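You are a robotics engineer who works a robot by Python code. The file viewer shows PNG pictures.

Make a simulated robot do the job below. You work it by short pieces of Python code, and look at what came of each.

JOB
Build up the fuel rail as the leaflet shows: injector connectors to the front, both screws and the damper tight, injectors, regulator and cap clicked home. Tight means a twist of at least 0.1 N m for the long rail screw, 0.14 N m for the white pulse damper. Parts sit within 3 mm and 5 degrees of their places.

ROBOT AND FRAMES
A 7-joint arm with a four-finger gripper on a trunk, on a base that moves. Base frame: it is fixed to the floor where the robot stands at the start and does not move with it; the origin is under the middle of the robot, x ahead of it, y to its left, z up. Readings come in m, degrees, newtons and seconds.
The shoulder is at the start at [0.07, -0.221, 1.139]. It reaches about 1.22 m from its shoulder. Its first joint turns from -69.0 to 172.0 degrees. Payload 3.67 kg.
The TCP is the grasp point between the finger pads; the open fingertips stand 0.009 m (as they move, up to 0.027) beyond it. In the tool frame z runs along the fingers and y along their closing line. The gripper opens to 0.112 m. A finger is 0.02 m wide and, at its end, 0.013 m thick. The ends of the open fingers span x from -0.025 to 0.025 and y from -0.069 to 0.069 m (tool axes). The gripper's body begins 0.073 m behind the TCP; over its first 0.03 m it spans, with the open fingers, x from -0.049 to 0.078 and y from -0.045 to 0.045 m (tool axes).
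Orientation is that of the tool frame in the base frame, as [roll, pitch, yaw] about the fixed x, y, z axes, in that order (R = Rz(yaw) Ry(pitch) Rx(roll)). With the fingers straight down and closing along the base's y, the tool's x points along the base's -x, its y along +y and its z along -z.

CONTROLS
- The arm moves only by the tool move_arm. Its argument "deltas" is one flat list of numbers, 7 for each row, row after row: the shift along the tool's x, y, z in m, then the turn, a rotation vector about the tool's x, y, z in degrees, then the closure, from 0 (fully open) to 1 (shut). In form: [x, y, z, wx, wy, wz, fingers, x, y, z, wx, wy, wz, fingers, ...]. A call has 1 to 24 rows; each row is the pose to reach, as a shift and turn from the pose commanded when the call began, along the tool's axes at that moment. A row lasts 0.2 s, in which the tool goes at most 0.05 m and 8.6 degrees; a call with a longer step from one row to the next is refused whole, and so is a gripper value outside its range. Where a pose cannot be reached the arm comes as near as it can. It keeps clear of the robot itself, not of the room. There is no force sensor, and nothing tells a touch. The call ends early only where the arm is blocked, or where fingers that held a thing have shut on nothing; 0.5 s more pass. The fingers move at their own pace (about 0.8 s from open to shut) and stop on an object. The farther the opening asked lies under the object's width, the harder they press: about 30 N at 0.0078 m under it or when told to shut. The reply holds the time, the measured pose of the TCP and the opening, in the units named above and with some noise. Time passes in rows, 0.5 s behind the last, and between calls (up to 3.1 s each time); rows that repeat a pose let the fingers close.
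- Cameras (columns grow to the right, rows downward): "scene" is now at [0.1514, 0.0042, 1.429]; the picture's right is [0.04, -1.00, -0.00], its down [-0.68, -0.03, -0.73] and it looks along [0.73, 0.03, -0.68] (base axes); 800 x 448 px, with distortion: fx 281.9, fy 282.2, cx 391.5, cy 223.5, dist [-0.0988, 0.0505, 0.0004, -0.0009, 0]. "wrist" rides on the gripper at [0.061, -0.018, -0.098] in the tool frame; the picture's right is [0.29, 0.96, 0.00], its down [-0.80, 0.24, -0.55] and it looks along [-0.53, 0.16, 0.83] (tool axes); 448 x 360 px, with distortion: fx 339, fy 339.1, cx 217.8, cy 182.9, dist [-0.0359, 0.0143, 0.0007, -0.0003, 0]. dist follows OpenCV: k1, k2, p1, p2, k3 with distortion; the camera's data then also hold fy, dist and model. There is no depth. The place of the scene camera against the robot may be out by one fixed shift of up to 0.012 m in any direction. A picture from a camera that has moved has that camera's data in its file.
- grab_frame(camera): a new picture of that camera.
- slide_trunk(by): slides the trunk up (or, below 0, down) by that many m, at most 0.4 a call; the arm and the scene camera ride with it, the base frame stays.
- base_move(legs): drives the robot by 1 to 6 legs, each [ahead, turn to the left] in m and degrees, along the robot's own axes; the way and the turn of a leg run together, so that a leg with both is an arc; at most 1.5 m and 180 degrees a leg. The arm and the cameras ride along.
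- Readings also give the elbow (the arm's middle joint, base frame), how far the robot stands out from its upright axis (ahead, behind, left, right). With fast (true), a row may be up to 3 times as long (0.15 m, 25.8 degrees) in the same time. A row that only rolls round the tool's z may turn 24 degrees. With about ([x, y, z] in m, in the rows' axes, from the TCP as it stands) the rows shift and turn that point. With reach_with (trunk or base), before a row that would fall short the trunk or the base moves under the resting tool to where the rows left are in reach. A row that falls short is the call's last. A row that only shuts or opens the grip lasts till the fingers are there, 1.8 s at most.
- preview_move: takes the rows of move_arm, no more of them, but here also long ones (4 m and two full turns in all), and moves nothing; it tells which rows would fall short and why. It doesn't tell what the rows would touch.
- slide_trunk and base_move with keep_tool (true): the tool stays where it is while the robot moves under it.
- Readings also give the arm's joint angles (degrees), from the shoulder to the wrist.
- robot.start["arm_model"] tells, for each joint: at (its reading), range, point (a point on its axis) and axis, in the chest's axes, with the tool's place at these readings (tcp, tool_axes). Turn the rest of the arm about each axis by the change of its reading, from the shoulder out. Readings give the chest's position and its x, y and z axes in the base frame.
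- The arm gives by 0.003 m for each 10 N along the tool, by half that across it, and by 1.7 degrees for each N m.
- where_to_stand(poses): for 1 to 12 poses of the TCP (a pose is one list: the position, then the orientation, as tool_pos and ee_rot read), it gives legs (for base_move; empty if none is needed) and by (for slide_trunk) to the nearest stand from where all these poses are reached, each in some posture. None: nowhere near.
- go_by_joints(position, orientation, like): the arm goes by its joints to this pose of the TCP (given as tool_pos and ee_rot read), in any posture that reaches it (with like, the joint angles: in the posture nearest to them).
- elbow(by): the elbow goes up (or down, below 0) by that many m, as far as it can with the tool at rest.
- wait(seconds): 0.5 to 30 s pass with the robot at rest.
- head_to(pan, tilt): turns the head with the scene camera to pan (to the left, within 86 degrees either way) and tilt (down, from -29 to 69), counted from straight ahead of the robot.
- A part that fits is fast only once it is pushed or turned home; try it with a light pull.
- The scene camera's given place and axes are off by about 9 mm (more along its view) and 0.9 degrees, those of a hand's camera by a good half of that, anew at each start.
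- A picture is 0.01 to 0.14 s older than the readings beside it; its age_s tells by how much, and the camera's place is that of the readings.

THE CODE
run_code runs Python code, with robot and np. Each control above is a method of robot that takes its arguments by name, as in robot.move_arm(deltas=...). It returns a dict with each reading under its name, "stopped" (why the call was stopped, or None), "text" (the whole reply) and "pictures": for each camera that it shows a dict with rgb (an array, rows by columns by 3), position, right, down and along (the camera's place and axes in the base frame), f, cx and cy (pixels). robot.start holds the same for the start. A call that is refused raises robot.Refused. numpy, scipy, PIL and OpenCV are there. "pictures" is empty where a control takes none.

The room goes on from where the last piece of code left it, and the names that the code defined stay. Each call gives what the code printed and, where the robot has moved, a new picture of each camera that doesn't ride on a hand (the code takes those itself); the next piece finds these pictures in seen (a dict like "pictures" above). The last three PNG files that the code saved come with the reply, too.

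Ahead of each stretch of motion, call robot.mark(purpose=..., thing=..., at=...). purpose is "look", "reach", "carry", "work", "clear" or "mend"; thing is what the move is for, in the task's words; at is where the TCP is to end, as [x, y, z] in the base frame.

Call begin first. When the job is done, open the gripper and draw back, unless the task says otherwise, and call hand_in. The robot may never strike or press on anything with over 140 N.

Request:
begin()

```text
The code runs in /workdir/runs/start0.
t: 0.0
tool_pos: [0.5256, 0.1783, 1.1836]
ee_rot: [-180.0, 0.0, 179.9]
grip_width: 0.1123
joint angles: [166.4, -9.1, 41.5, 105.9, -2.8, -58.0, 43.7]
elbow: [0.2165, -0.1159, 1.6286]
trunk travel left (down, up): [-0.587, 0.253]
robot x, y, heading: [0.0025, 0.0004, -0.2]
stands out: [0.594, 0.28, 0.3, 0.3]
chest position: [0.0004, -0.0003, 1.1384]
chest axes: [[1.0, 0.0, -0.0001], [0.0, 1.0, 0.0001], [0.0001, -0.0001, 1.0]]
head pan, tilt: [2.5, 42.7]
at 0 s; pictures: scene
```

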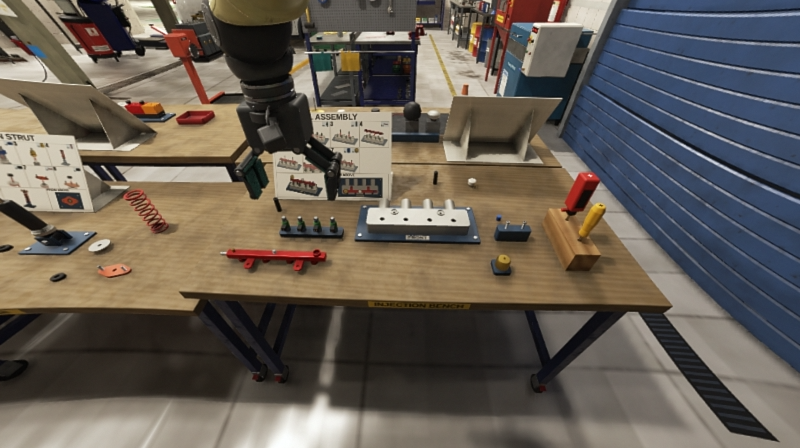

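```python
import numpy as np, cv2
from PIL import Image
print(robot.start.keys())
print(robot.start['text'])
print(robot.start['arm_model'])
s=robot.grab_frame(camera='scene'); w=robot.grab_frame(camera='wrist')
print(s['text']); print(w['text'])
p=s['pictures']['scene']
print({k:v for k,v in p.items() if k!='rgb'})
Image.fromarray(p['rgb'][90:320,190:650]).resize((1840,920),Image.LANCZOS).save('s.png')
q=w['pictures']['wrist']
print({k:v for k,v in q.items() if k!='rgb'})
Image.fromarray(q['rgb']).resize((1344,1080),Image.LANCZOS).save('w.png')
```

```text
dict_keys(['stopped', 'text', 't', 'tool_pos', 'ee_rot', 'grip_width', 'joint angles', 'elbow', 'trunk travel left (down, up)', 'robot x, y, heading', 'stands out', 'chest position', 'chest axes', 'head pan, tilt', 'pictures', 'arm_model'])
t: 0.0
tool_pos: [0.5256, 0.1783, 1.1836]
ee_rot: [-180.0, 0.0, 179.9]
grip_width: 0.1123
joint angles: [166.4, -9.1, 41.5, 105.9, -2.8, -58.0, 43.7]
elbow: [0.2165, -0.1159, 1.6286]
trunk travel left (down, up): [-0.587, 0.253]
robot x, y, heading: [0.0025, 0.0004, -0.2]
stands out: [0.594, 0.28, 0.3, 0.3]
chest position: [0.0004, -0.0003, 1.1384]
chest axes: [[1.0, 0.0, -0.0001], [0.0, 1.0, 0.0001], [0.0001, -0.0001, 1.0]]
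head pan, tilt: [2.5, 42.7]
{'at': [166.43, -9.06, 41.51, 105.91, -2.76, -58.02, 43.73], 'range': [[-66.0, 170.0], [-23.0, 147.0], [-147.0, 147.0], [2.0, 144.0], [-164.0, 164.0], [-115.0, 115.0], [-172.0, 172.0]], 'point': [[0.0699, -0.1361, 0.0001], [0.0699, -0.2214, 0.0001], [0.106, -0.1968, 0.1499], [0.216, -0.1156, 0.4892], [0.3254, -0.0134, 0.4388], [0.5255, 0.1779, 0.2659], [0.5255, 0.1779, 0.2109]], 'axis': [[0.0, -1.0, 0.0001], [0.9721, 0.0, -0.2345], [0.2316, 0.1575, 0.96], [-0.6719, 0.7395, 0.0408], [0.613, 0.5862, -0.5297], [0.6912, -0.7227, 0.0001], [0.0, -0.0001, -1.0]], 'slides': [False, False, False, False, False, False, False], 'tcp': [0.5255, 0.1779, 0.0444], 'tool_axes': [[-1.0, 0.0001, 0.0], [0.0001, 1.0, -0.0001], [0.0, -0.0001, -1.0]]}
taken
taken
{'position': array([0.1514, 0.0042, 1.429 ]), 'right': array([ 4.290e-02, -9.991e-01, -1.000e-04]), 'down': array([-0.6778, -0.0291, -0.7347]), 'along': array([ 0.734 ,  0.0316, -0.6784]), 'f': 281.9, 'cx': 391.5, 'cy': 223.5, 'fy': 282.2, 'dist': array([-0.0988,  0.0505,  0.0004, -0.0009,  0.    ]), 'model': 'radial', 'age_s': 0.13}
{'position': array([0.466 , 0.1592, 1.2798]), 'right': array([-0.2871,  0.9579, -0.0019]), 'down': array([0.7969, 0.2399, 0.5543]), 'along': array([ 0.5315,  0.1576, -0.8323]), 'f': 339.0, 'cx': 217.8, 'cy': 182.9, 'fy': 339.1, 'dist': array([-0.0359,  0.0143,  0.0007, -0.0003,  0.    ]), 'model': 'radial', 'age_s': 0.115}
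at 0 s; pictures: s.png, w.png
```

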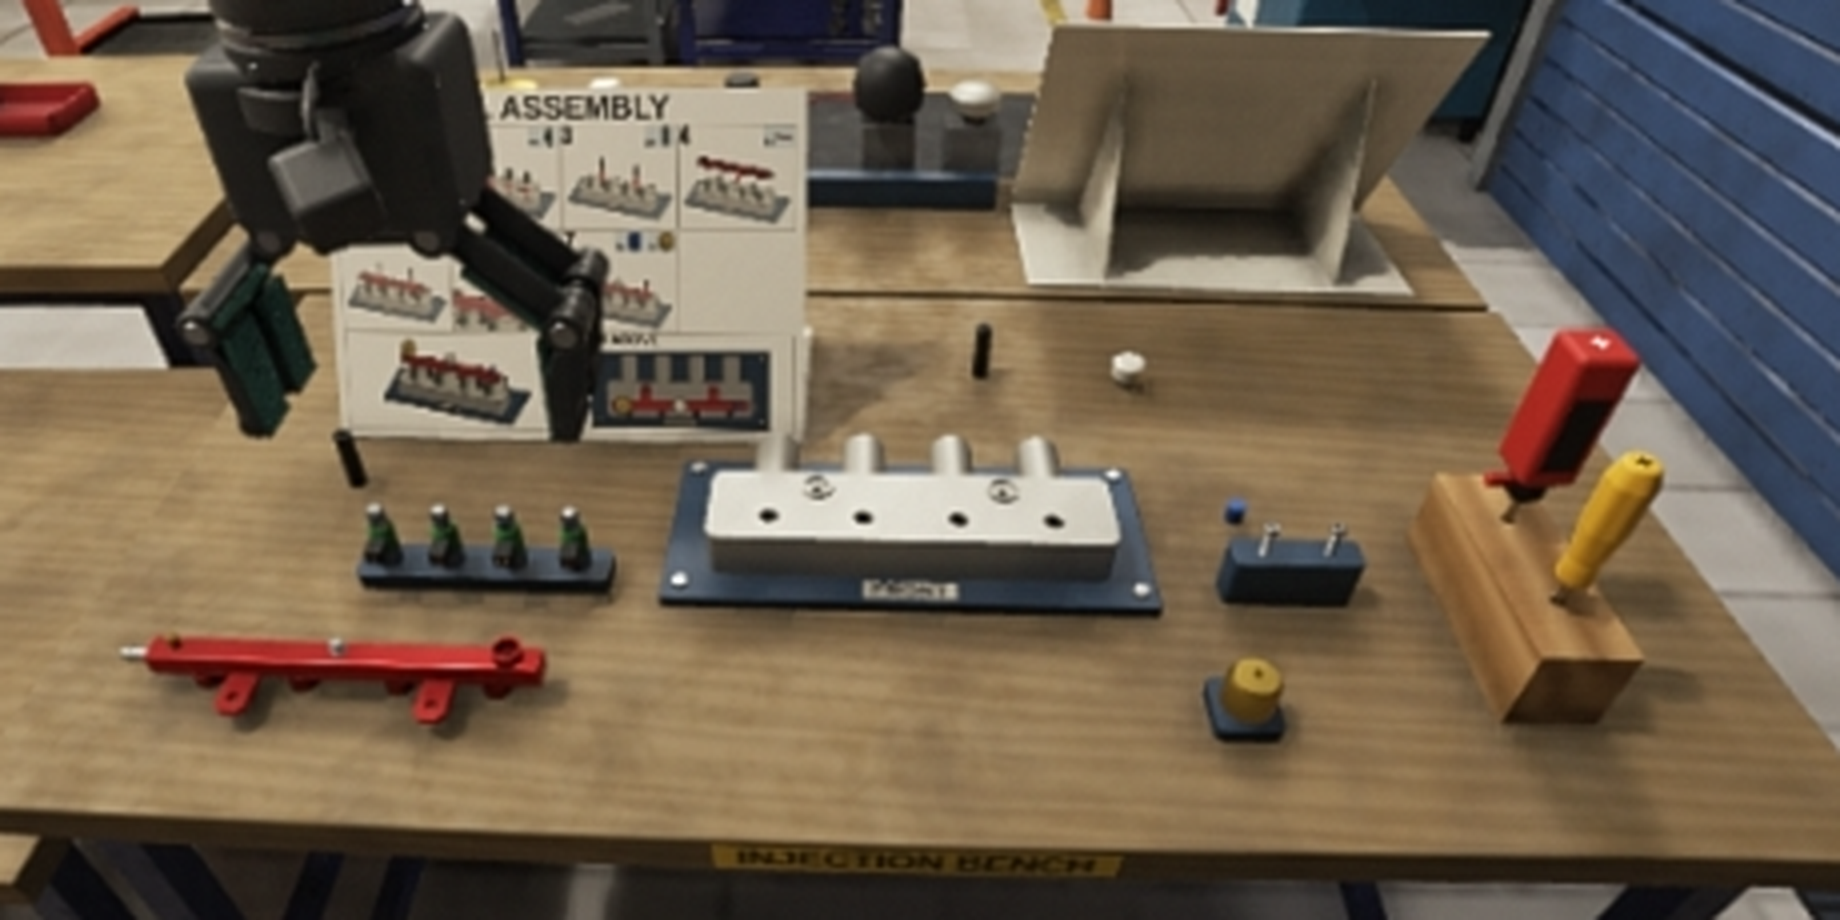

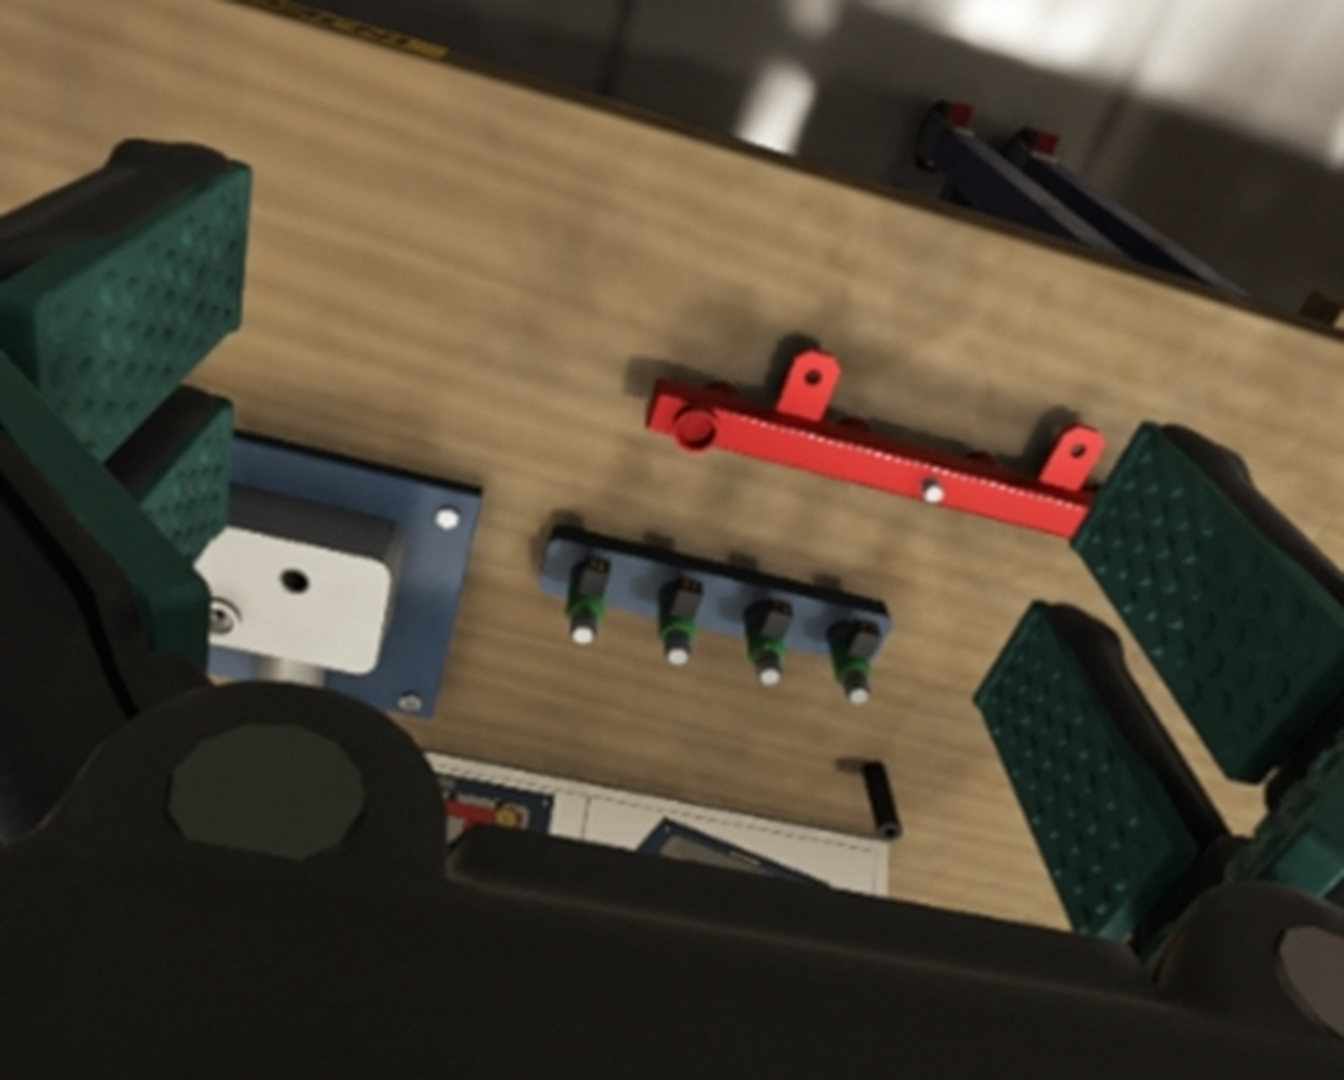

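```python
from scipy.spatial.transform import Rotation as Rot, Slerp
import pickle, time
np.set_printoptions(precision=4, suppress=True, linewidth=150)
PICS={}
def snap(cam,name=None,n=4):
    ps=[robot.grab_frame(camera=cam)['pictures'][cam] for i in range(n)]
    p=dict(ps[-1]); p['rgb']=np.mean([x['rgb'].astype(float) for x in ps],0).round().astype(np.uint8)
    for k in ['position','right','down','along']:
        p[k]=np.mean([np.array(x[k]) for x in ps],0)
    if name: PICS[name]=p
    return p
def Kof(p): return np.array([[p['f'],0,p['cx']],[0,p['fy'],p['cy']],[0,0,1]])
def Rof(p):
    R=np.array([p['right'],p['down'],p['along']]).T
    u,s,vt=np.linalg.svd(R); return u@vt
def ray(p,uv):
    x=cv2.undistortPointsIter(np.array([[uv]],float),Kof(p),np.array(p['dist']),None,None,(3,50,1e-9))[0,0]
    d=Rof(p)@np.array([x[0],x[1],1]); return np.array(p['position']),d/np.linalg.norm(d)
def onz(p,uv,z):
    o,d=ray(p,uv); return o+d*(z-o[2])/d[2]
def proj(p,X):
    X=np.atleast_2d(np.array(X,float)); Xc=(X-p['position'])@Rof(p)
    uv,_=cv2.projectPoints(Xc,np.zeros(3),np.zeros(3),Kof(p),np.array(p['dist'])); return uv[:,0,:].squeeze()
def tri(obs):
    A=np.zeros((3,3));b=np.zeros(3);rs=[ray(p,uv) for p,uv in obs]
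    for o,d in rs:
        M=np.eye(3)-np.outer(d,d);A+=M;b+=M@o
    X=np.linalg.solve(A,b)
    return X,np.array([np.linalg.norm(np.cross(X-o,d)) for o,d in rs])
def show(p,fn,box=None,k=3,grid=True,pts=None,gam=1.0):
    im=p['rgb'] if isinstance(p,dict) else p
    if box is None: box=(0,0,im.shape[1],im.shape[0])
    x0,y0,x1,y1=box
    c=im[y0:y1,x0:x1]
    if gam!=1: c=(255*(c/255.)**gam).astype(np.uint8)
    c=cv2.resize(c,None,fx=k,fy=k,interpolation=cv2.INTER_CUBIC).copy()
    if grid:
        st=10 if k>=6 else (20 if k>=3 else 50)
        for x in range((x0//st+1)*st,x1,st):
            X=int((x-x0+.5)*k); cv2.line(c,(X,0),(X,8),(0,255,255),1); cv2.putText(c,str(x),(X-12,20),0,0.4,(0,255,255),1)
        for y in range((y0//st+1)*st,y1,st):
            Y=int((y-y0+.5)*k); cv2.line(c,(0,Y),(8,Y),(0,255,255),1); cv2.putText(c,str(y),(10,Y+4),0,0.4,(0,255,255),1)
    if pts is not None:
        for u,v in np.atleast_2d(pts):
            cv2.drawMarker(c,(int(round((u-x0+.5)*k-.5)),int(round((v-y0+.5)*k-.5))),(255,0,255),cv2.MARKER_CROSS,9,1)
    Image.fromarray(c).save(fn)
S0=snap('scene','S0',8); W0=snap('wrist','W0',8)
fs=lambda x,y:((x+.5)/4-.5+190,(y+.5)/4-.5+90)
fw=lambda x,y:((x+.5)/3-.5,(y+.5)/3-.5)
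for nm,a,b in [('inj1',(376,510),(858,692)),('inj2',(440,511),(770,675)),('inj3',(504,512),(678,655)),('inj4',(570,513),(582,634)),('hole1',(768,515),(294,580)),('boltFL',(679,579),(447,517)),('boltBL',(699,467),(410,701)),('spacer',(343,433),(888,832)),('railnip',(337,645),(933,493)),('tab',(432,704),(813,376)),('tab2',(233,697),(1078,450)),('boss',(818,487),(219,616)),('platecorner',(661,601),(482,490))]:
    print(nm,*tri([(S0,fs(*a)),(W0,fw(*b))]))
show(S0,'s.png',(265,105,400,205),10,False)
```

```text
inj1 [0.816  0.3865 0.829 ] [0.0017 0.0017]
inj2 [0.8233 0.3353 0.8231] [0.001 0.001]
inj3 [0.8211 0.2792 0.8264] [0.0003 0.0003]
inj4 [0.8172 0.2224 0.8317] [0.0013 0.0013]
hole1 [0.8274 0.0635 0.8282] [0.0026 0.0026]
boltFL [0.7915 0.1341 0.7874] [0.0019 0.0019]
boltBL [0.9423 0.1357 0.7812] [0.0022 0.0022]
spacer [0.9457 0.4678 0.8063] [0.0021 0.0021]
railnip [0.6902 0.3813 0.8057] [0.0015 0.0015]
tab [0.6513 0.2995 0.7894] [0.0005 0.0005]
tab2 [0.6493 0.4522 0.7904] [0.002 0.002]
boss [0.8656 0.0248 0.827 ] [0.0027 0.0027]
platecorner [0.7766 0.1487 0.7753] [0.0007 0.0007]
at 0 s; pictures: s.png
```

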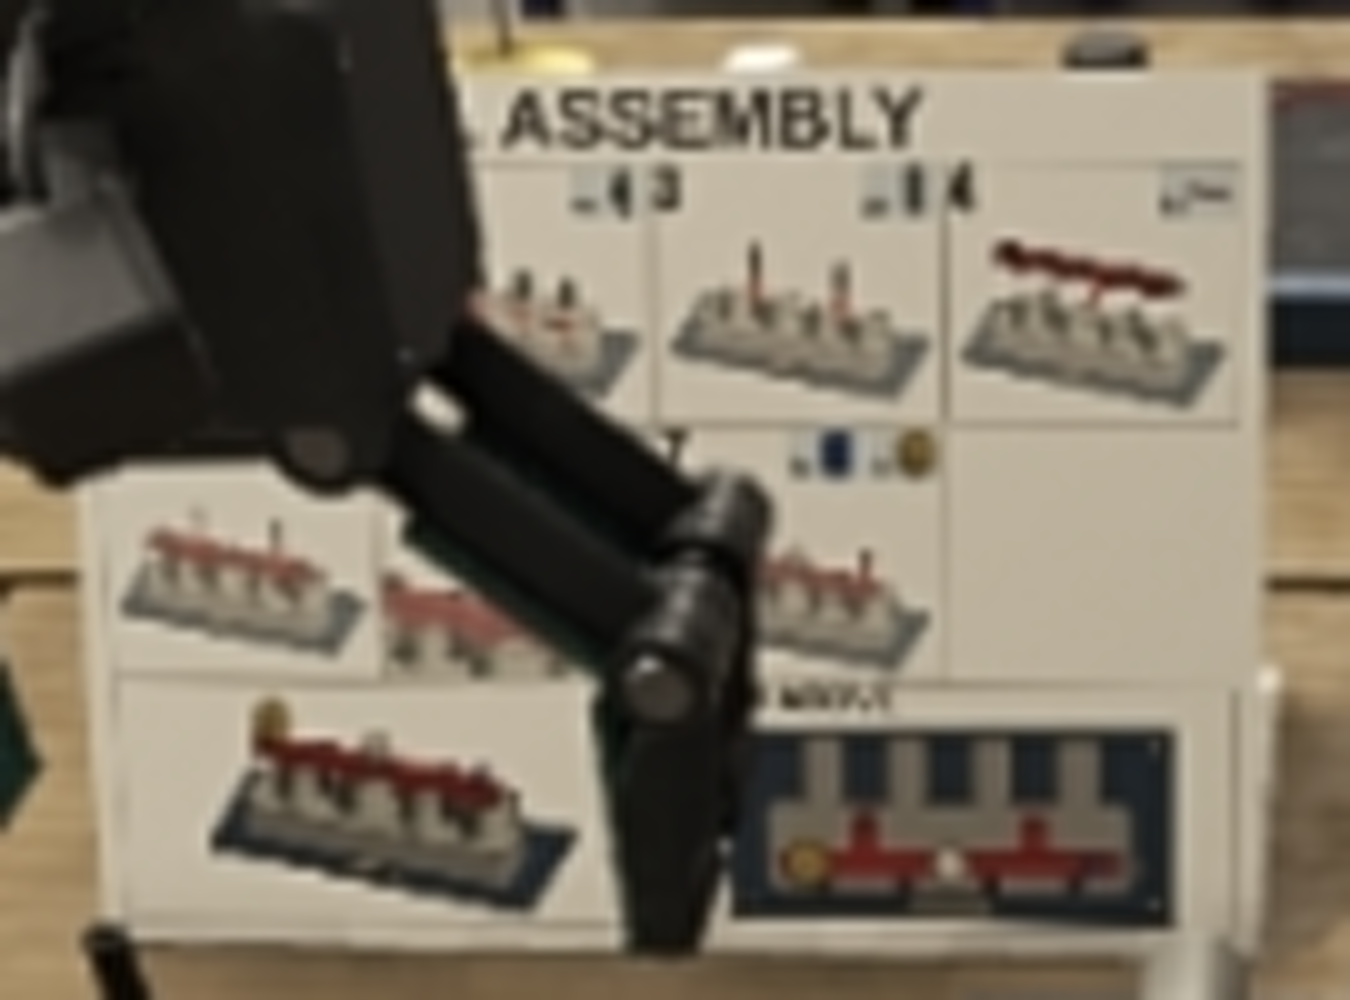

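```python
zt=0.77
for nm,uv in [('edgeL',(181,292)),('edgeM',(420,301)),('edgeR',(672,306)),('leafBL',fs(345,438)),('leafBR',fs(805,440)),('spacer2',fs(980,375)),('spacer1',fs(357,483)),('damper',fs(1127,388)),('cap',fs(1234,518)),('screwblk',fs(1225,603)),('screwblkR',fs(1350,605)),('reg',fs(1245,715)),('toolblk',fs(1505,722)),('toolblkR',fs(1598,722)),('toolblkBL',fs(1410,540))]:
    print(nm,onz(S0,uv,zt))
for uv in [(391,112),(275,150)]:
    o,d=ray(S0,uv); print([o+d*(x-o[0])/d[0] for x in (1.1,1.15,1.2)])
poses=[[0.9457,0.468,0.8,180,0,180],[1.12,-0.11,0.8,180,0,180],[1.1,-0.25,0.8,180,0,180],[0.68,0.38,0.8,180,0,90],[0.75,-0.5,1.1,180,0,180],[0.65,-0.3,0.8,180,0,180],[0.86,0.02,1.1,180,0,180]]
print(robot.where_to_stand(poses=poses)['text'])
show(S0,'s.png',(470,160,620,290),8)
```

```text
edgeL [0.5548 0.6159 0.77  ]
edgeM [ 0.563  -0.0544  0.77  ]
edgeR [ 0.5679 -0.7414  0.77  ]
leafBL [0.9841 0.4876 0.77  ]
leafBR [0.9977 0.043  0.77  ]
spacer2 [ 1.1138 -0.1312  0.77  ]
spacer1 [0.9179 0.4524 0.77  ]
damper [ 1.0987 -0.2798  0.77  ]
cap [ 0.9036 -0.3431  0.77  ]
screwblk [ 0.7978 -0.3107  0.77  ]
screwblkR [ 0.7994 -0.4159  0.77  ]
reg [ 0.6816 -0.2996  0.77  ]
toolblk [ 0.6806 -0.499   0.77  ]
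toolblkR [ 0.6826 -0.5724  0.77  ]
toolblkBL [ 0.8815 -0.4958  0.77  ]
[array([1.1   , 0.0465, 1.0671]), array([1.15  , 0.0488, 1.0481]), array([1.2  , 0.051, 1.029])]
[array([1.1   , 0.4919, 0.9179]), array([1.15  , 0.5176, 0.891 ]), array([1.2   , 0.5433, 0.8641])]
legs: [[0.0, 26.6], [0.3354, 0.0], [0.0, -26.6]]
by: 0.0
at 0 s; pictures: scene, s.png
```

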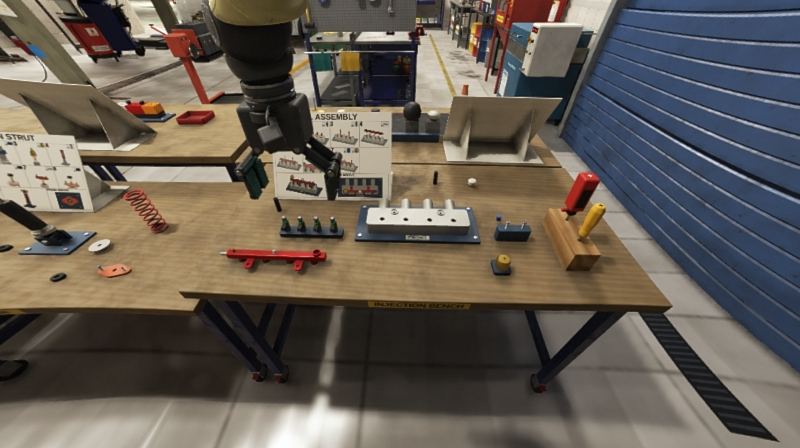

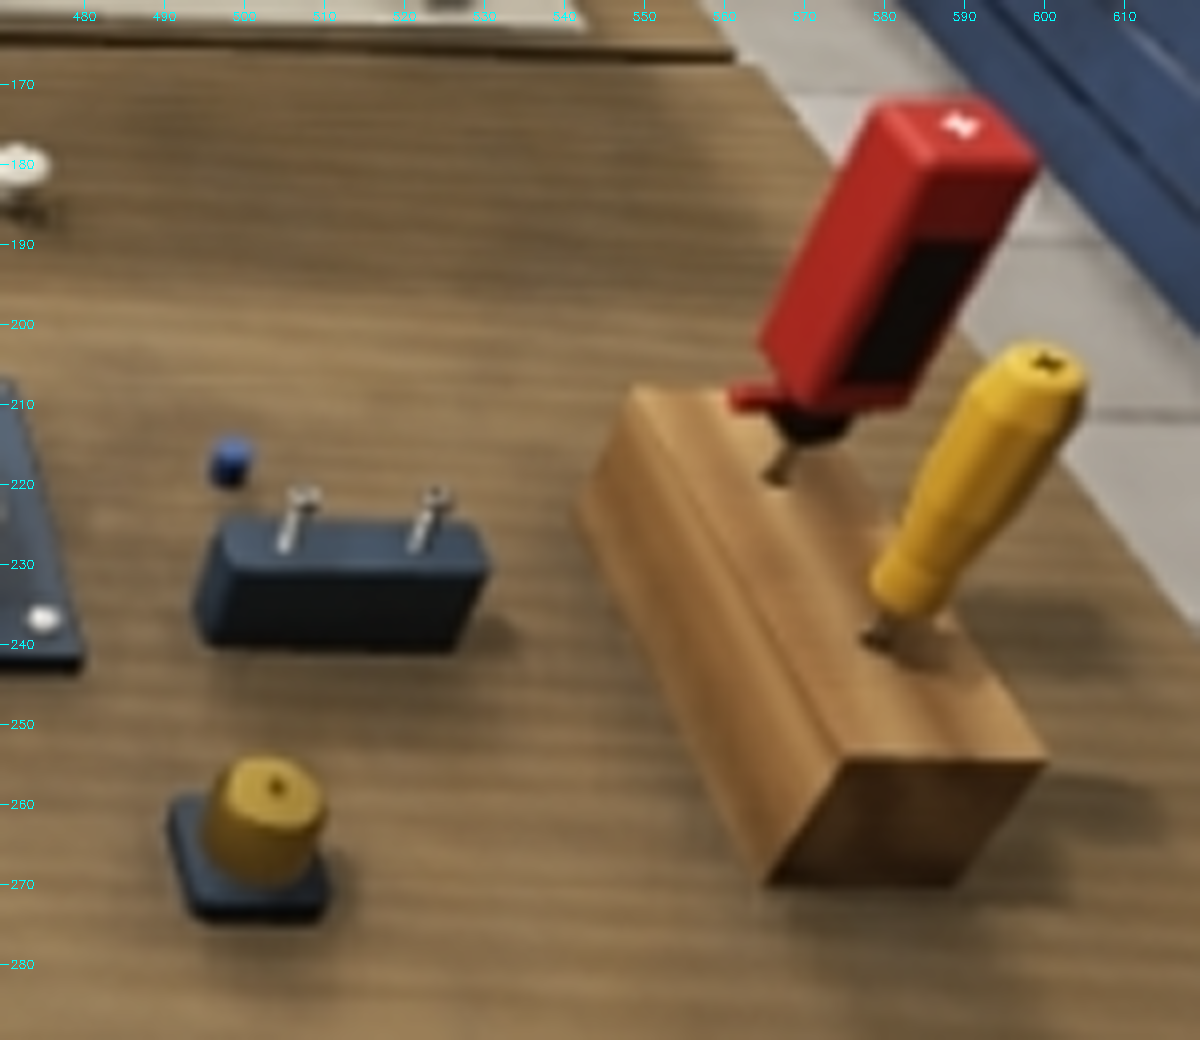

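```python
def R_of(e): return Rot.from_euler('xyz',e,degrees=True)
def down(yaw,tilt=0): return R_of([180,0,yaw])*Rot.from_euler('y',-tilt,degrees=True)
ST={}
def sync(r,g=None):
    ST['p']=np.array(r['tool_pos']);ST['R']=R_of(r['ee_rot']);ST['r']=r
    if g is not None: ST['g']=g
def rep(r):
    print('t',r['t'],'pos',np.array(r['tool_pos']),'rot',r['ee_rot'],'w',r['grip_width'],'stop',r['stopped'],'q',r['joint angles'])
    print('   meas-cmd mm',(np.array(r['tool_pos'])-ST['p'])*1000,'deg',(ST['R'].inv()*R_of(r['ee_rot'])).as_rotvec(degrees=True).round(2))
robot.mark(purpose='reach',thing='the bench with the fuel rail parts',at=[0.62,0.43,1.18])
r=robot.base_move(legs=[[0.22,24]]); print(r['text'])
r=robot.head_to(pan=-24,tilt=47); print(r['text'])
sync(r,0.0)
print(down(180,30).as_matrix())
```

```text
t: 2.2
tool_pos: [0.6251, 0.4254, 1.1817]
ee_rot: [-180.0, 0.0, -155.8]
grip_width: 0.1123
joint angles: [166.4, -9.1, 41.5, 105.9, -2.7, -58.0, 43.7]
elbow: [0.4637, 0.0273, 1.6261]
trunk travel left (down, up): [-0.587, 0.253]
robot x, y, heading: [0.2205, 0.0451, 24.2]
stands out: [0.593, 0.28, 0.3, 0.3]
chest position: [0.2181, 0.0464, 1.14]
chest axes: [[0.9115, 0.4113, 0.0002], [-0.4113, 0.9115, 0.0003], [-0.0001, -0.0004, 1.0]]
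head pan, tilt: [2.5, 42.7]
t: 3.5
tool_pos: [0.6249, 0.4258, 1.1815]
ee_rot: [-180.0, 0.0, -155.8]
grip_width: 0.1123
joint angles: [166.4, -9.1, 41.5, 105.9, -2.7, -58.0, 43.7]
elbow: [0.4637, 0.0273, 1.6261]
trunk travel left (down, up): [-0.587, 0.253]
robot x, y, heading: [0.2202, 0.045, 24.2]
stands out: [0.594, 0.28, 0.3, 0.3]
chest position: [0.218, 0.0466, 1.14]
chest axes: [[0.9113, 0.4117, -0.0001], [-0.4117, 0.9113, 0.0001], [0.0001, -0.0001, 1.0]]
head pan, tilt: [-24.0, 47.1]
[[-0.866  0.     0.5  ]
 [ 0.     1.     0.   ]
 [-0.5    0.    -0.866]]
at 4 s; pictures: scene
```

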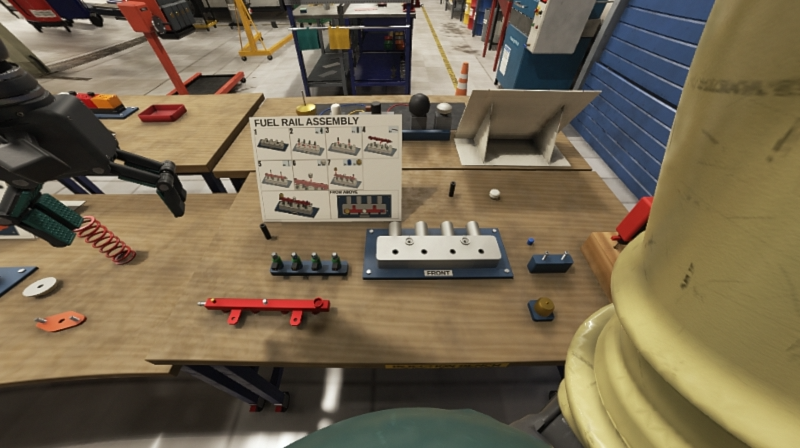

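```python
S1=snap('scene','S1',8); W1=snap('wrist','W1',8)
PICS['W0']['tp']=np.array(robot.start['tool_pos']);PICS['W0']['tR']=R_of(robot.start['ee_rot'])
show(S1,'s.png',(245,108,410,228),9,False)
show(W1,'w.png')
show(S1,'s2.png',(180,170,600,340),4)
g=robot.grab_frame(camera='wrist'); print(g.keys())
for i in range(5):
    q=robot.grab_frame(camera='wrist')['pictures']['wrist']; print(q['position'],q['along'])
```

```text
dict_keys(['stopped', 'text', 'taken', 'pictures'])
[0.5778 0.3824 1.2794] [ 0.417   0.3638 -0.8329]
[0.5778 0.3824 1.2794] [ 0.417   0.3638 -0.8329]
[0.5778 0.3824 1.2794] [ 0.417   0.3638 -0.8329]
[0.5778 0.3824 1.2794] [ 0.417   0.3638 -0.8329]
[0.5778 0.3824 1.2794] [ 0.417   0.3638 -0.8329]
at 4 s; pictures: s.png, w.png, s2.png
```

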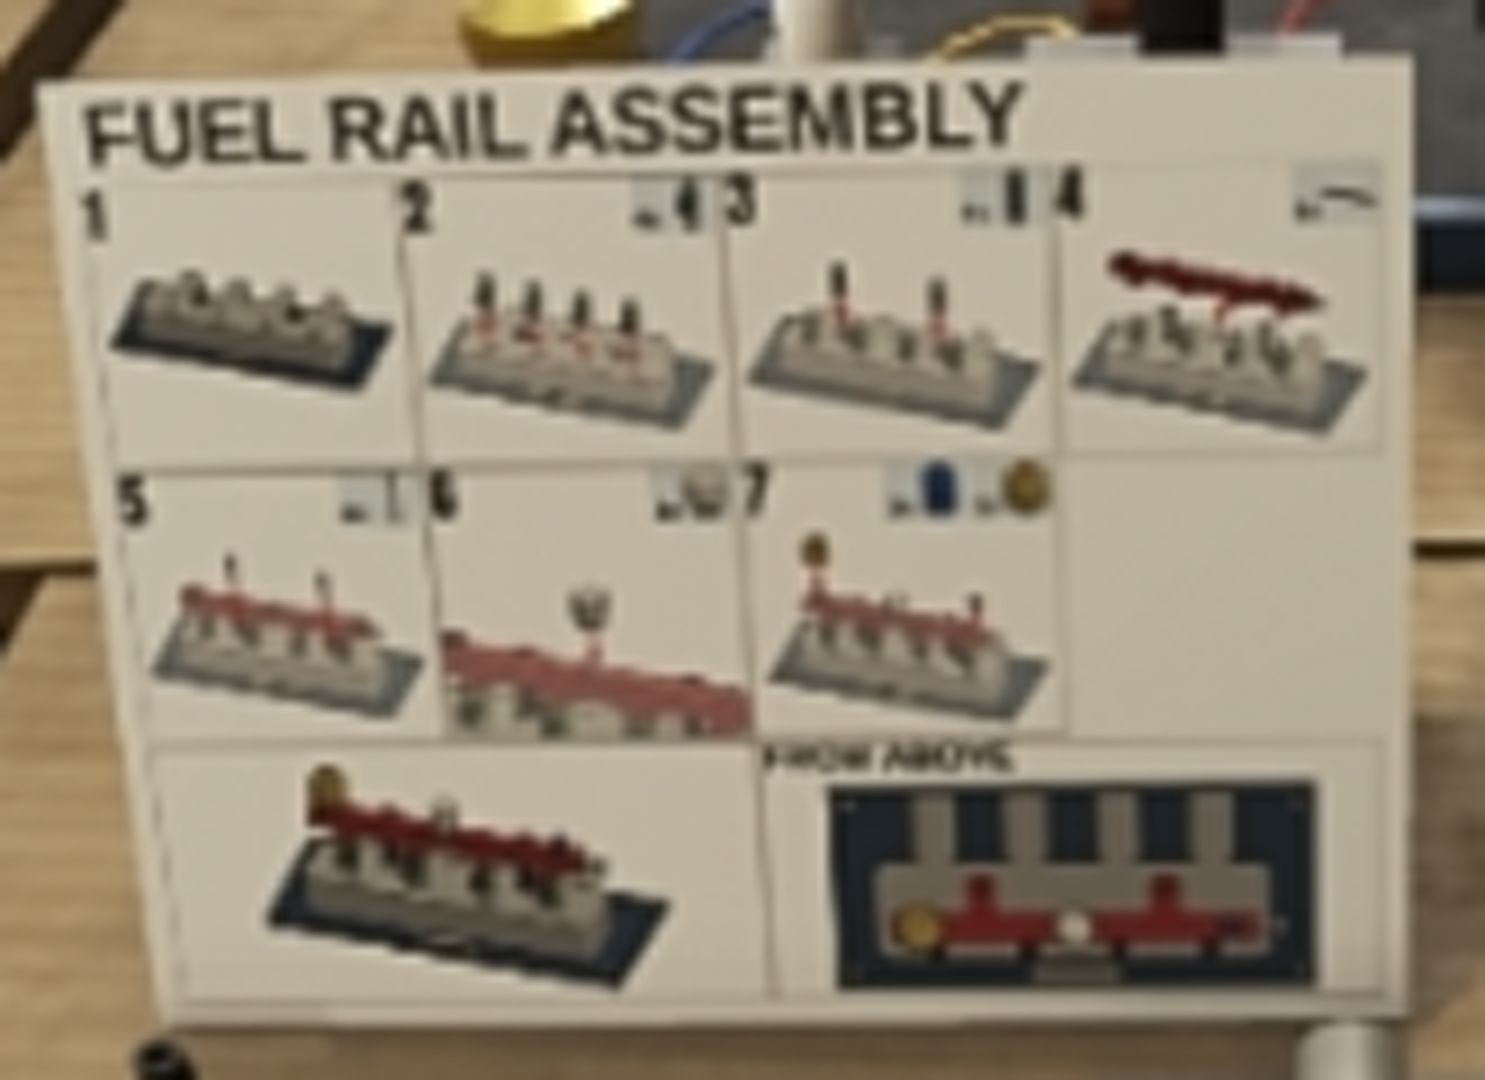

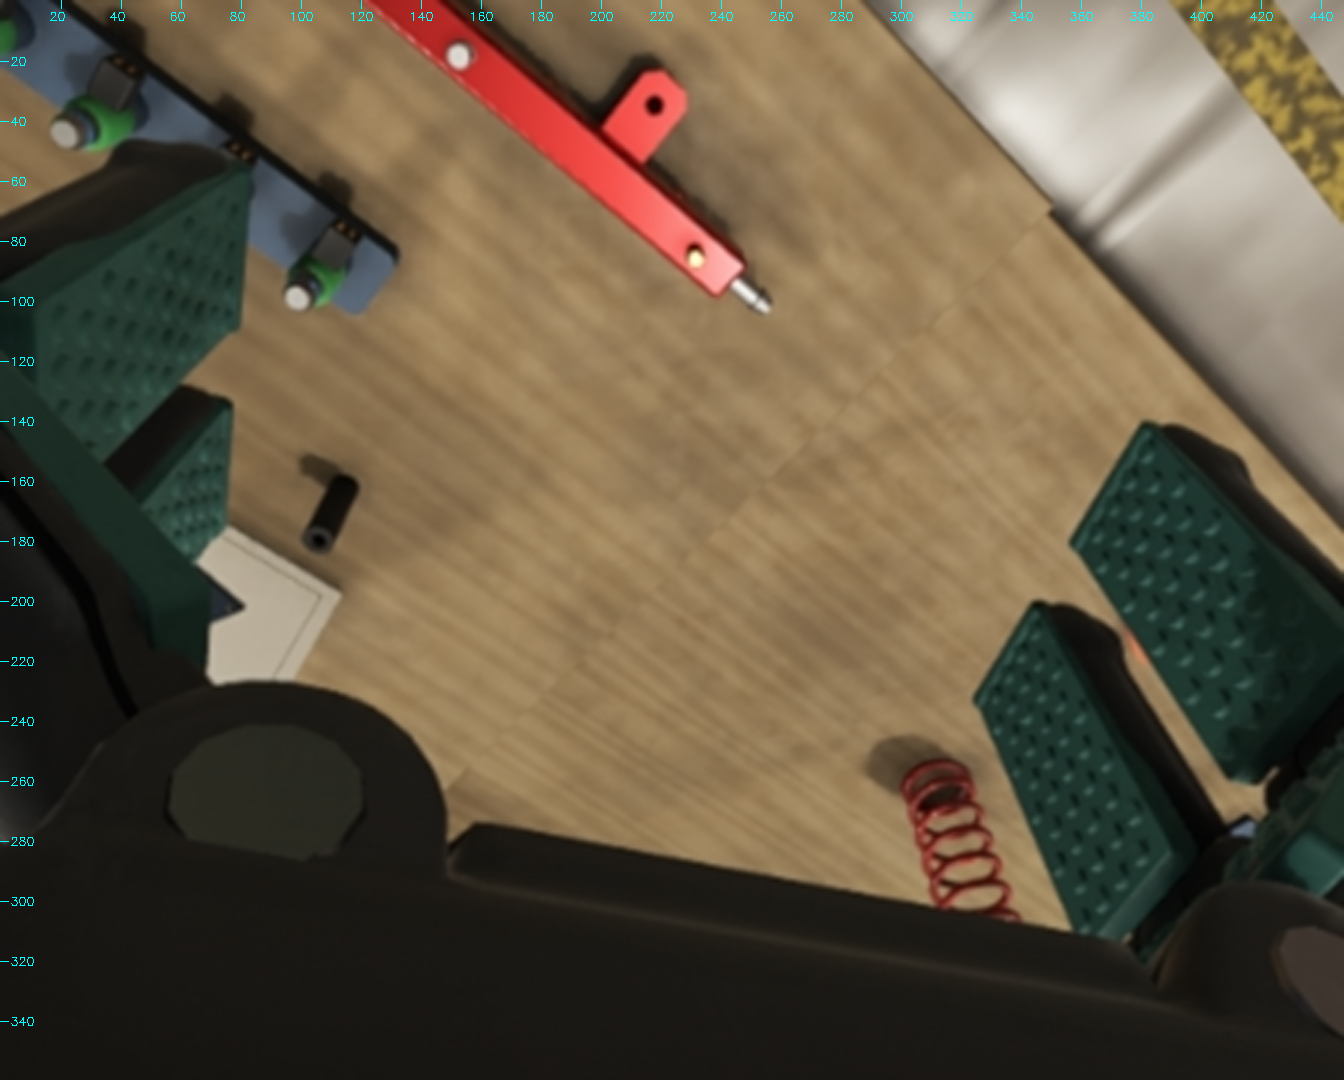

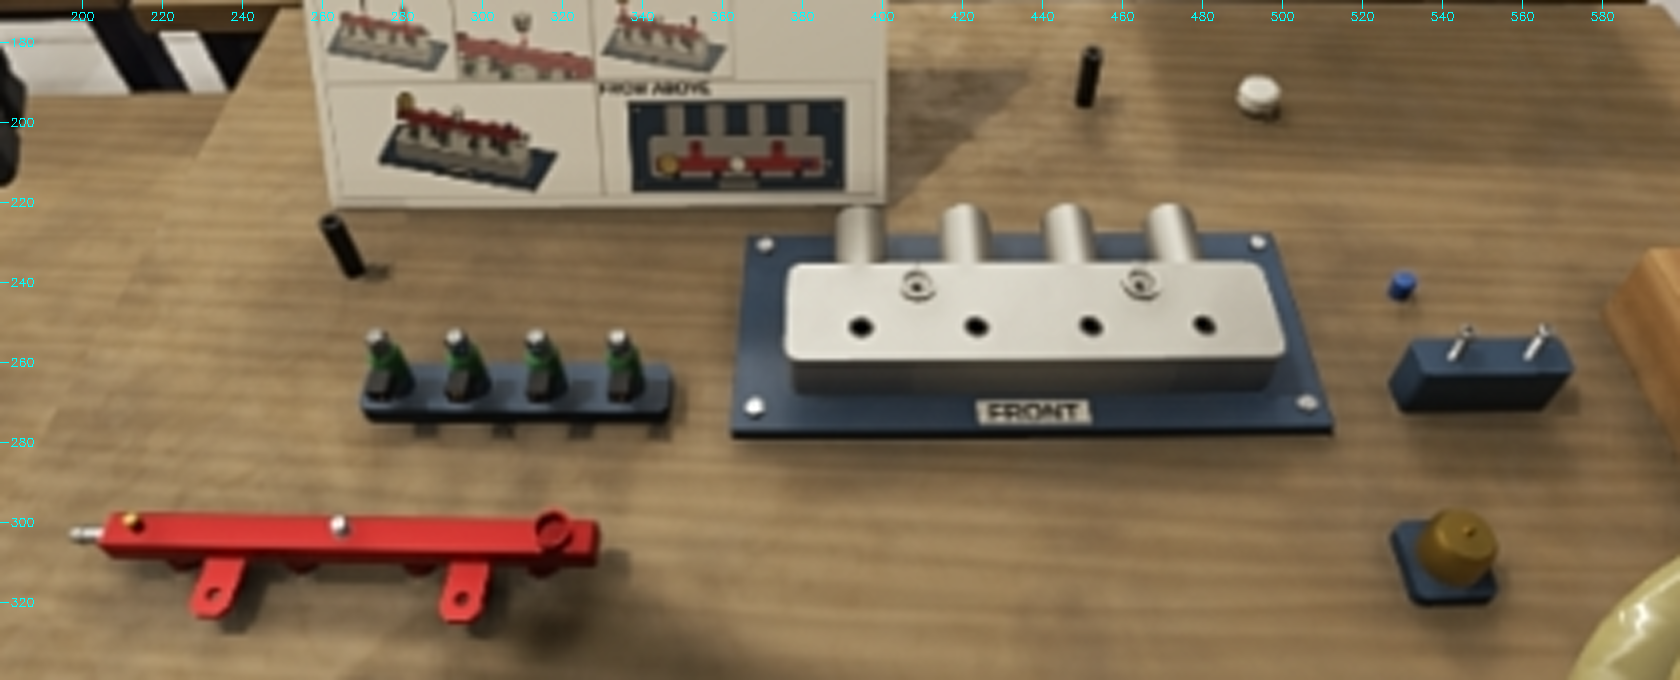

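```python
def plan(wps,v=0.045,w=8.0,blend=0.03,ease=True,minrows=1):
    # wps: list of (pos,R,g[,v]); returns sampled poses
    P=[ST['p']];Rs=[ST['R']];G=[ST['g']];V=[]
    for x in wps:
        P.append(np.array(x[0],float) if x[0] is not None else P[-1]);Rs.append(x[1] if x[1] is not None else Rs[-1]);G.append(x[2] if x[2] is not None else G[-1]);V.append(x[3] if len(x)>3 else v)
    n=len(wps);M=200
    u=np.linspace(0,n,n*M+1);P=np.array(P)
    pos=np.array([np.interp(u,np.arange(n+1),P[:,k]) for k in range(3)]).T
    L=np.linalg.norm(np.diff(P,axis=0),axis=1)
    for i in range(1,n):
        b=min(blend,L[i-1]/2,L[i]/2)
        if b<1e-4: continue
        ua,ub=i-b/L[i-1],i+b/L[i];A=P[i]+(P[i-1]-P[i])*b/L[i-1];B=P[i]+(P[i+1]-P[i])*b/L[i]
        m=(u>ua)&(u<ub);t=np.where(u[m]<i,.5*(u[m]-ua)/(i-ua),.5+.5*(u[m]-i)/(ub-i))[:,None]
        pos[m]=(1-t)**2*A+2*t*(1-t)*P[i]+t*t*B
    sl=Slerp(np.arange(n+1),Rot.concatenate(Rs));rr=sl(u)
    dp=np.linalg.norm(np.diff(pos,axis=0),axis=1);da=np.degrees((rr[:-1].inv()*rr[1:]).magnitude())
    c=np.r_[0,np.cumsum(np.maximum(dp/np.repeat(V,M),da/w)+1e-7)]
    T=c[-1];N=max(minrows,int(np.ceil(T+(1.0 if ease and T>1 else 0))))
    st=np.ones(N)
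    if ease and N>=3: st[0]=st[-1]=0.5
    uu=np.interp(np.cumsum(st)/st.sum()*T,c,u)
    return [(np.array([np.interp(x,u,pos[:,k]) for k in range(3)]),sl(min(x,n)),float(np.interp(x,np.arange(n+1),G))) for x in uu]
def rows_of(ps):
    Ri=ST['R'].inv();d=[]
    for p,R,g in ps: d+=list(Ri.apply(p-ST['p']))+list((Ri*R).as_rotvec(degrees=True))+[g]
    return [float(x) for x in d]
def run(ps,quiet=False,**kw):
    for i in range(0,len(ps),24):
        ch=ps[i:i+24]
        r=robot.move_arm(deltas=rows_of(ch),**kw)
        ST['p'],ST['R'],ST['g']=ch[-1];ST['r']=r
        if r['stopped']:
            print('STOPPED',r['text']);break
    if not quiet: rep(r)
    return r
def go(wps,quiet=False,**kw): return run(plan(wps,**kw),quiet)
def prev(wps,**kw):
    ps=plan(wps,**kw);k=int(np.ceil(len(ps)/24));print(len(ps),robot.preview_move(deltas=rows_of(ps[::-1][::k][::-1]))['text'])
def grip(g): return run([(ST['p'],ST['R'],g)])
def wsnap(name,n=6):
    p=snap('wrist',name,n);r=ST['r'];p['tp']=np.array(r['tool_pos']);p['tR']=R_of(r['ee_rot']);p['cp']=ST['p'].copy();p['cR']=ST['R'];p['w']=r['grip_width'];return p
W1['tp']=ST['p'].copy();W1['tR']=ST['R']
wp=[([0.77,0.20,0.99],down(180),0.0)]
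prev(wp)
robot.mark(purpose='reach',thing='injector',at=[0.82,0.222,0.83])
r=go(wp);print(r['text'],r['pictures'].keys())
W2=wsnap('W2');show(W2,'w.png')
```

```text
9 every row is in reach
t 5.8 pos [0.7682 0.2001 0.9923] rot [-180.0, 0.1, -180.0] w 0.1123 stop None q [156.3, 0.7, 18.0, 126.2, -14.9, -32.2, 53.3]
   meas-cmd mm [-1.8  0.1  2.3] deg [ 0.  -0.1 -0. ]
t: 5.8
tool_pos: [0.7682, 0.2001, 0.9923]
ee_rot: [-180.0, 0.1, -180.0]
grip_width: 0.1123
joint angles: [156.3, 0.7, 18.0, 126.2, -14.9, -32.2, 53.3]
elbow: [0.5915, -0.0228, 1.6019]
joints allow a turn about the tool's z of: [80.0, -270.0]
trunk travel left (down, up): [-0.587, 0.253]
robot x, y, heading: [0.2201, 0.045, 24.2]
stands out: [0.635, 0.28, 0.3, 0.3]
chest position: [0.2178, 0.0467, 1.14]
chest axes: [[0.9113, 0.4117, 0.0], [-0.4117, 0.9113, 0.0], [0.0, 0.0, 1.0]]
head pan, tilt: [-24.0, 47.1] dict_keys([])
at 6 s; pictures: scene, w.png
```

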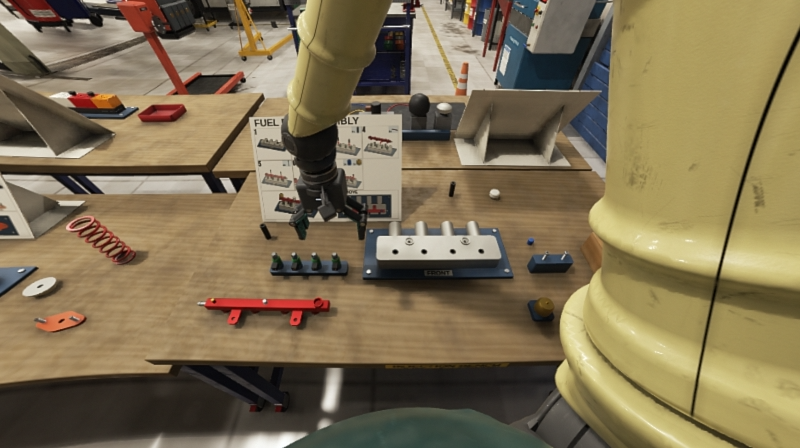

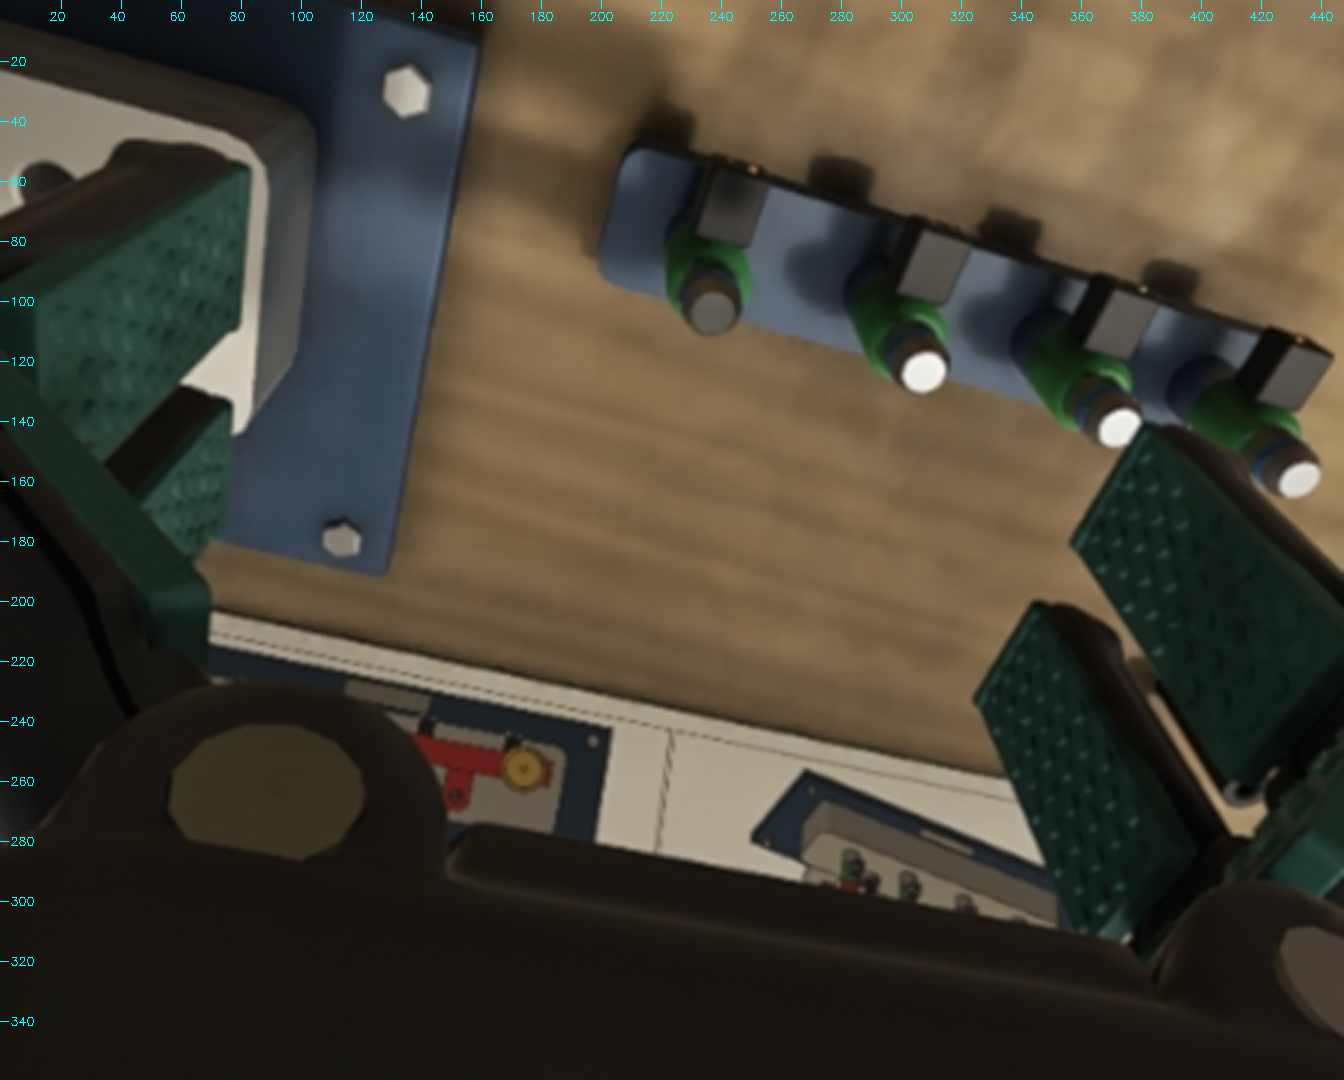

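```python
W2b=wsnap('W2b')
for k in ['W0','W1','W2','W2b']:
    p=PICS[k];print(k,p['position'],p['tR'].inv().apply(p['position']-p['tp']),(p['tR'].inv()*Rot.from_matrix(Rof(p))).as_rotvec(degrees=True))
print(seen.keys(),seen['scene']['position'],S1['position'])
def mosaic(items,fn,rad=20,k=8,cols=5):
    tiles=[]
    for p,uv,lab in items:
        u,v=uv;M=np.array([[k,0,(rad-u)*k],[0,k,(rad-v)*k]],float)
        t=cv2.warpAffine(p['rgb'],M,(2*rad*k,2*rad*k),flags=cv2.INTER_CUBIC)
        cv2.drawMarker(t,(rad*k,rad*k),(255,0,255),cv2.MARKER_CROSS,12,1);cv2.putText(t,'%s %.1f %.1f'%(lab,u,v),(3,14),0,0.45,(0,255,255),1);tiles.append(t)
    while len(tiles)%cols: tiles.append(np.zeros_like(tiles[0]))
    Image.fromarray(np.vstack([np.hstack(tiles[i:i+cols]) for i in range(0,len(tiles),cols)])).save(fn)
show(W1,'a.png',(0,30,120,230),6,gam=0.6);show(W1,'b.png',(310,130,448,330),6,gam=0.6);show(W2b,'c.png',(200,30,448,180),6,gam=0.6)
```

```text
W0 [0.466  0.1592 1.2798] [ 0.0596 -0.0192 -0.0962] [-28.8367 -21.5642  70.9472]
W1 [0.5778 0.3824 1.2794] [ 0.0608 -0.0203 -0.0979] [-28.888  -21.3825  70.9414]
W2 [0.7111 0.1804 1.0888] [ 0.0569 -0.0197 -0.0966] [-28.6925 -21.5213  70.9774]
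W2b [0.7111 0.1804 1.0888] [ 0.0569 -0.0197 -0.0966] [-28.6925 -21.5213  70.9774]
dict_keys(['scene']) [0.3605 0.0679 1.4215] [0.3608 0.0679 1.4215]
at 6 s; pictures: a.png, b.png, c.png
```

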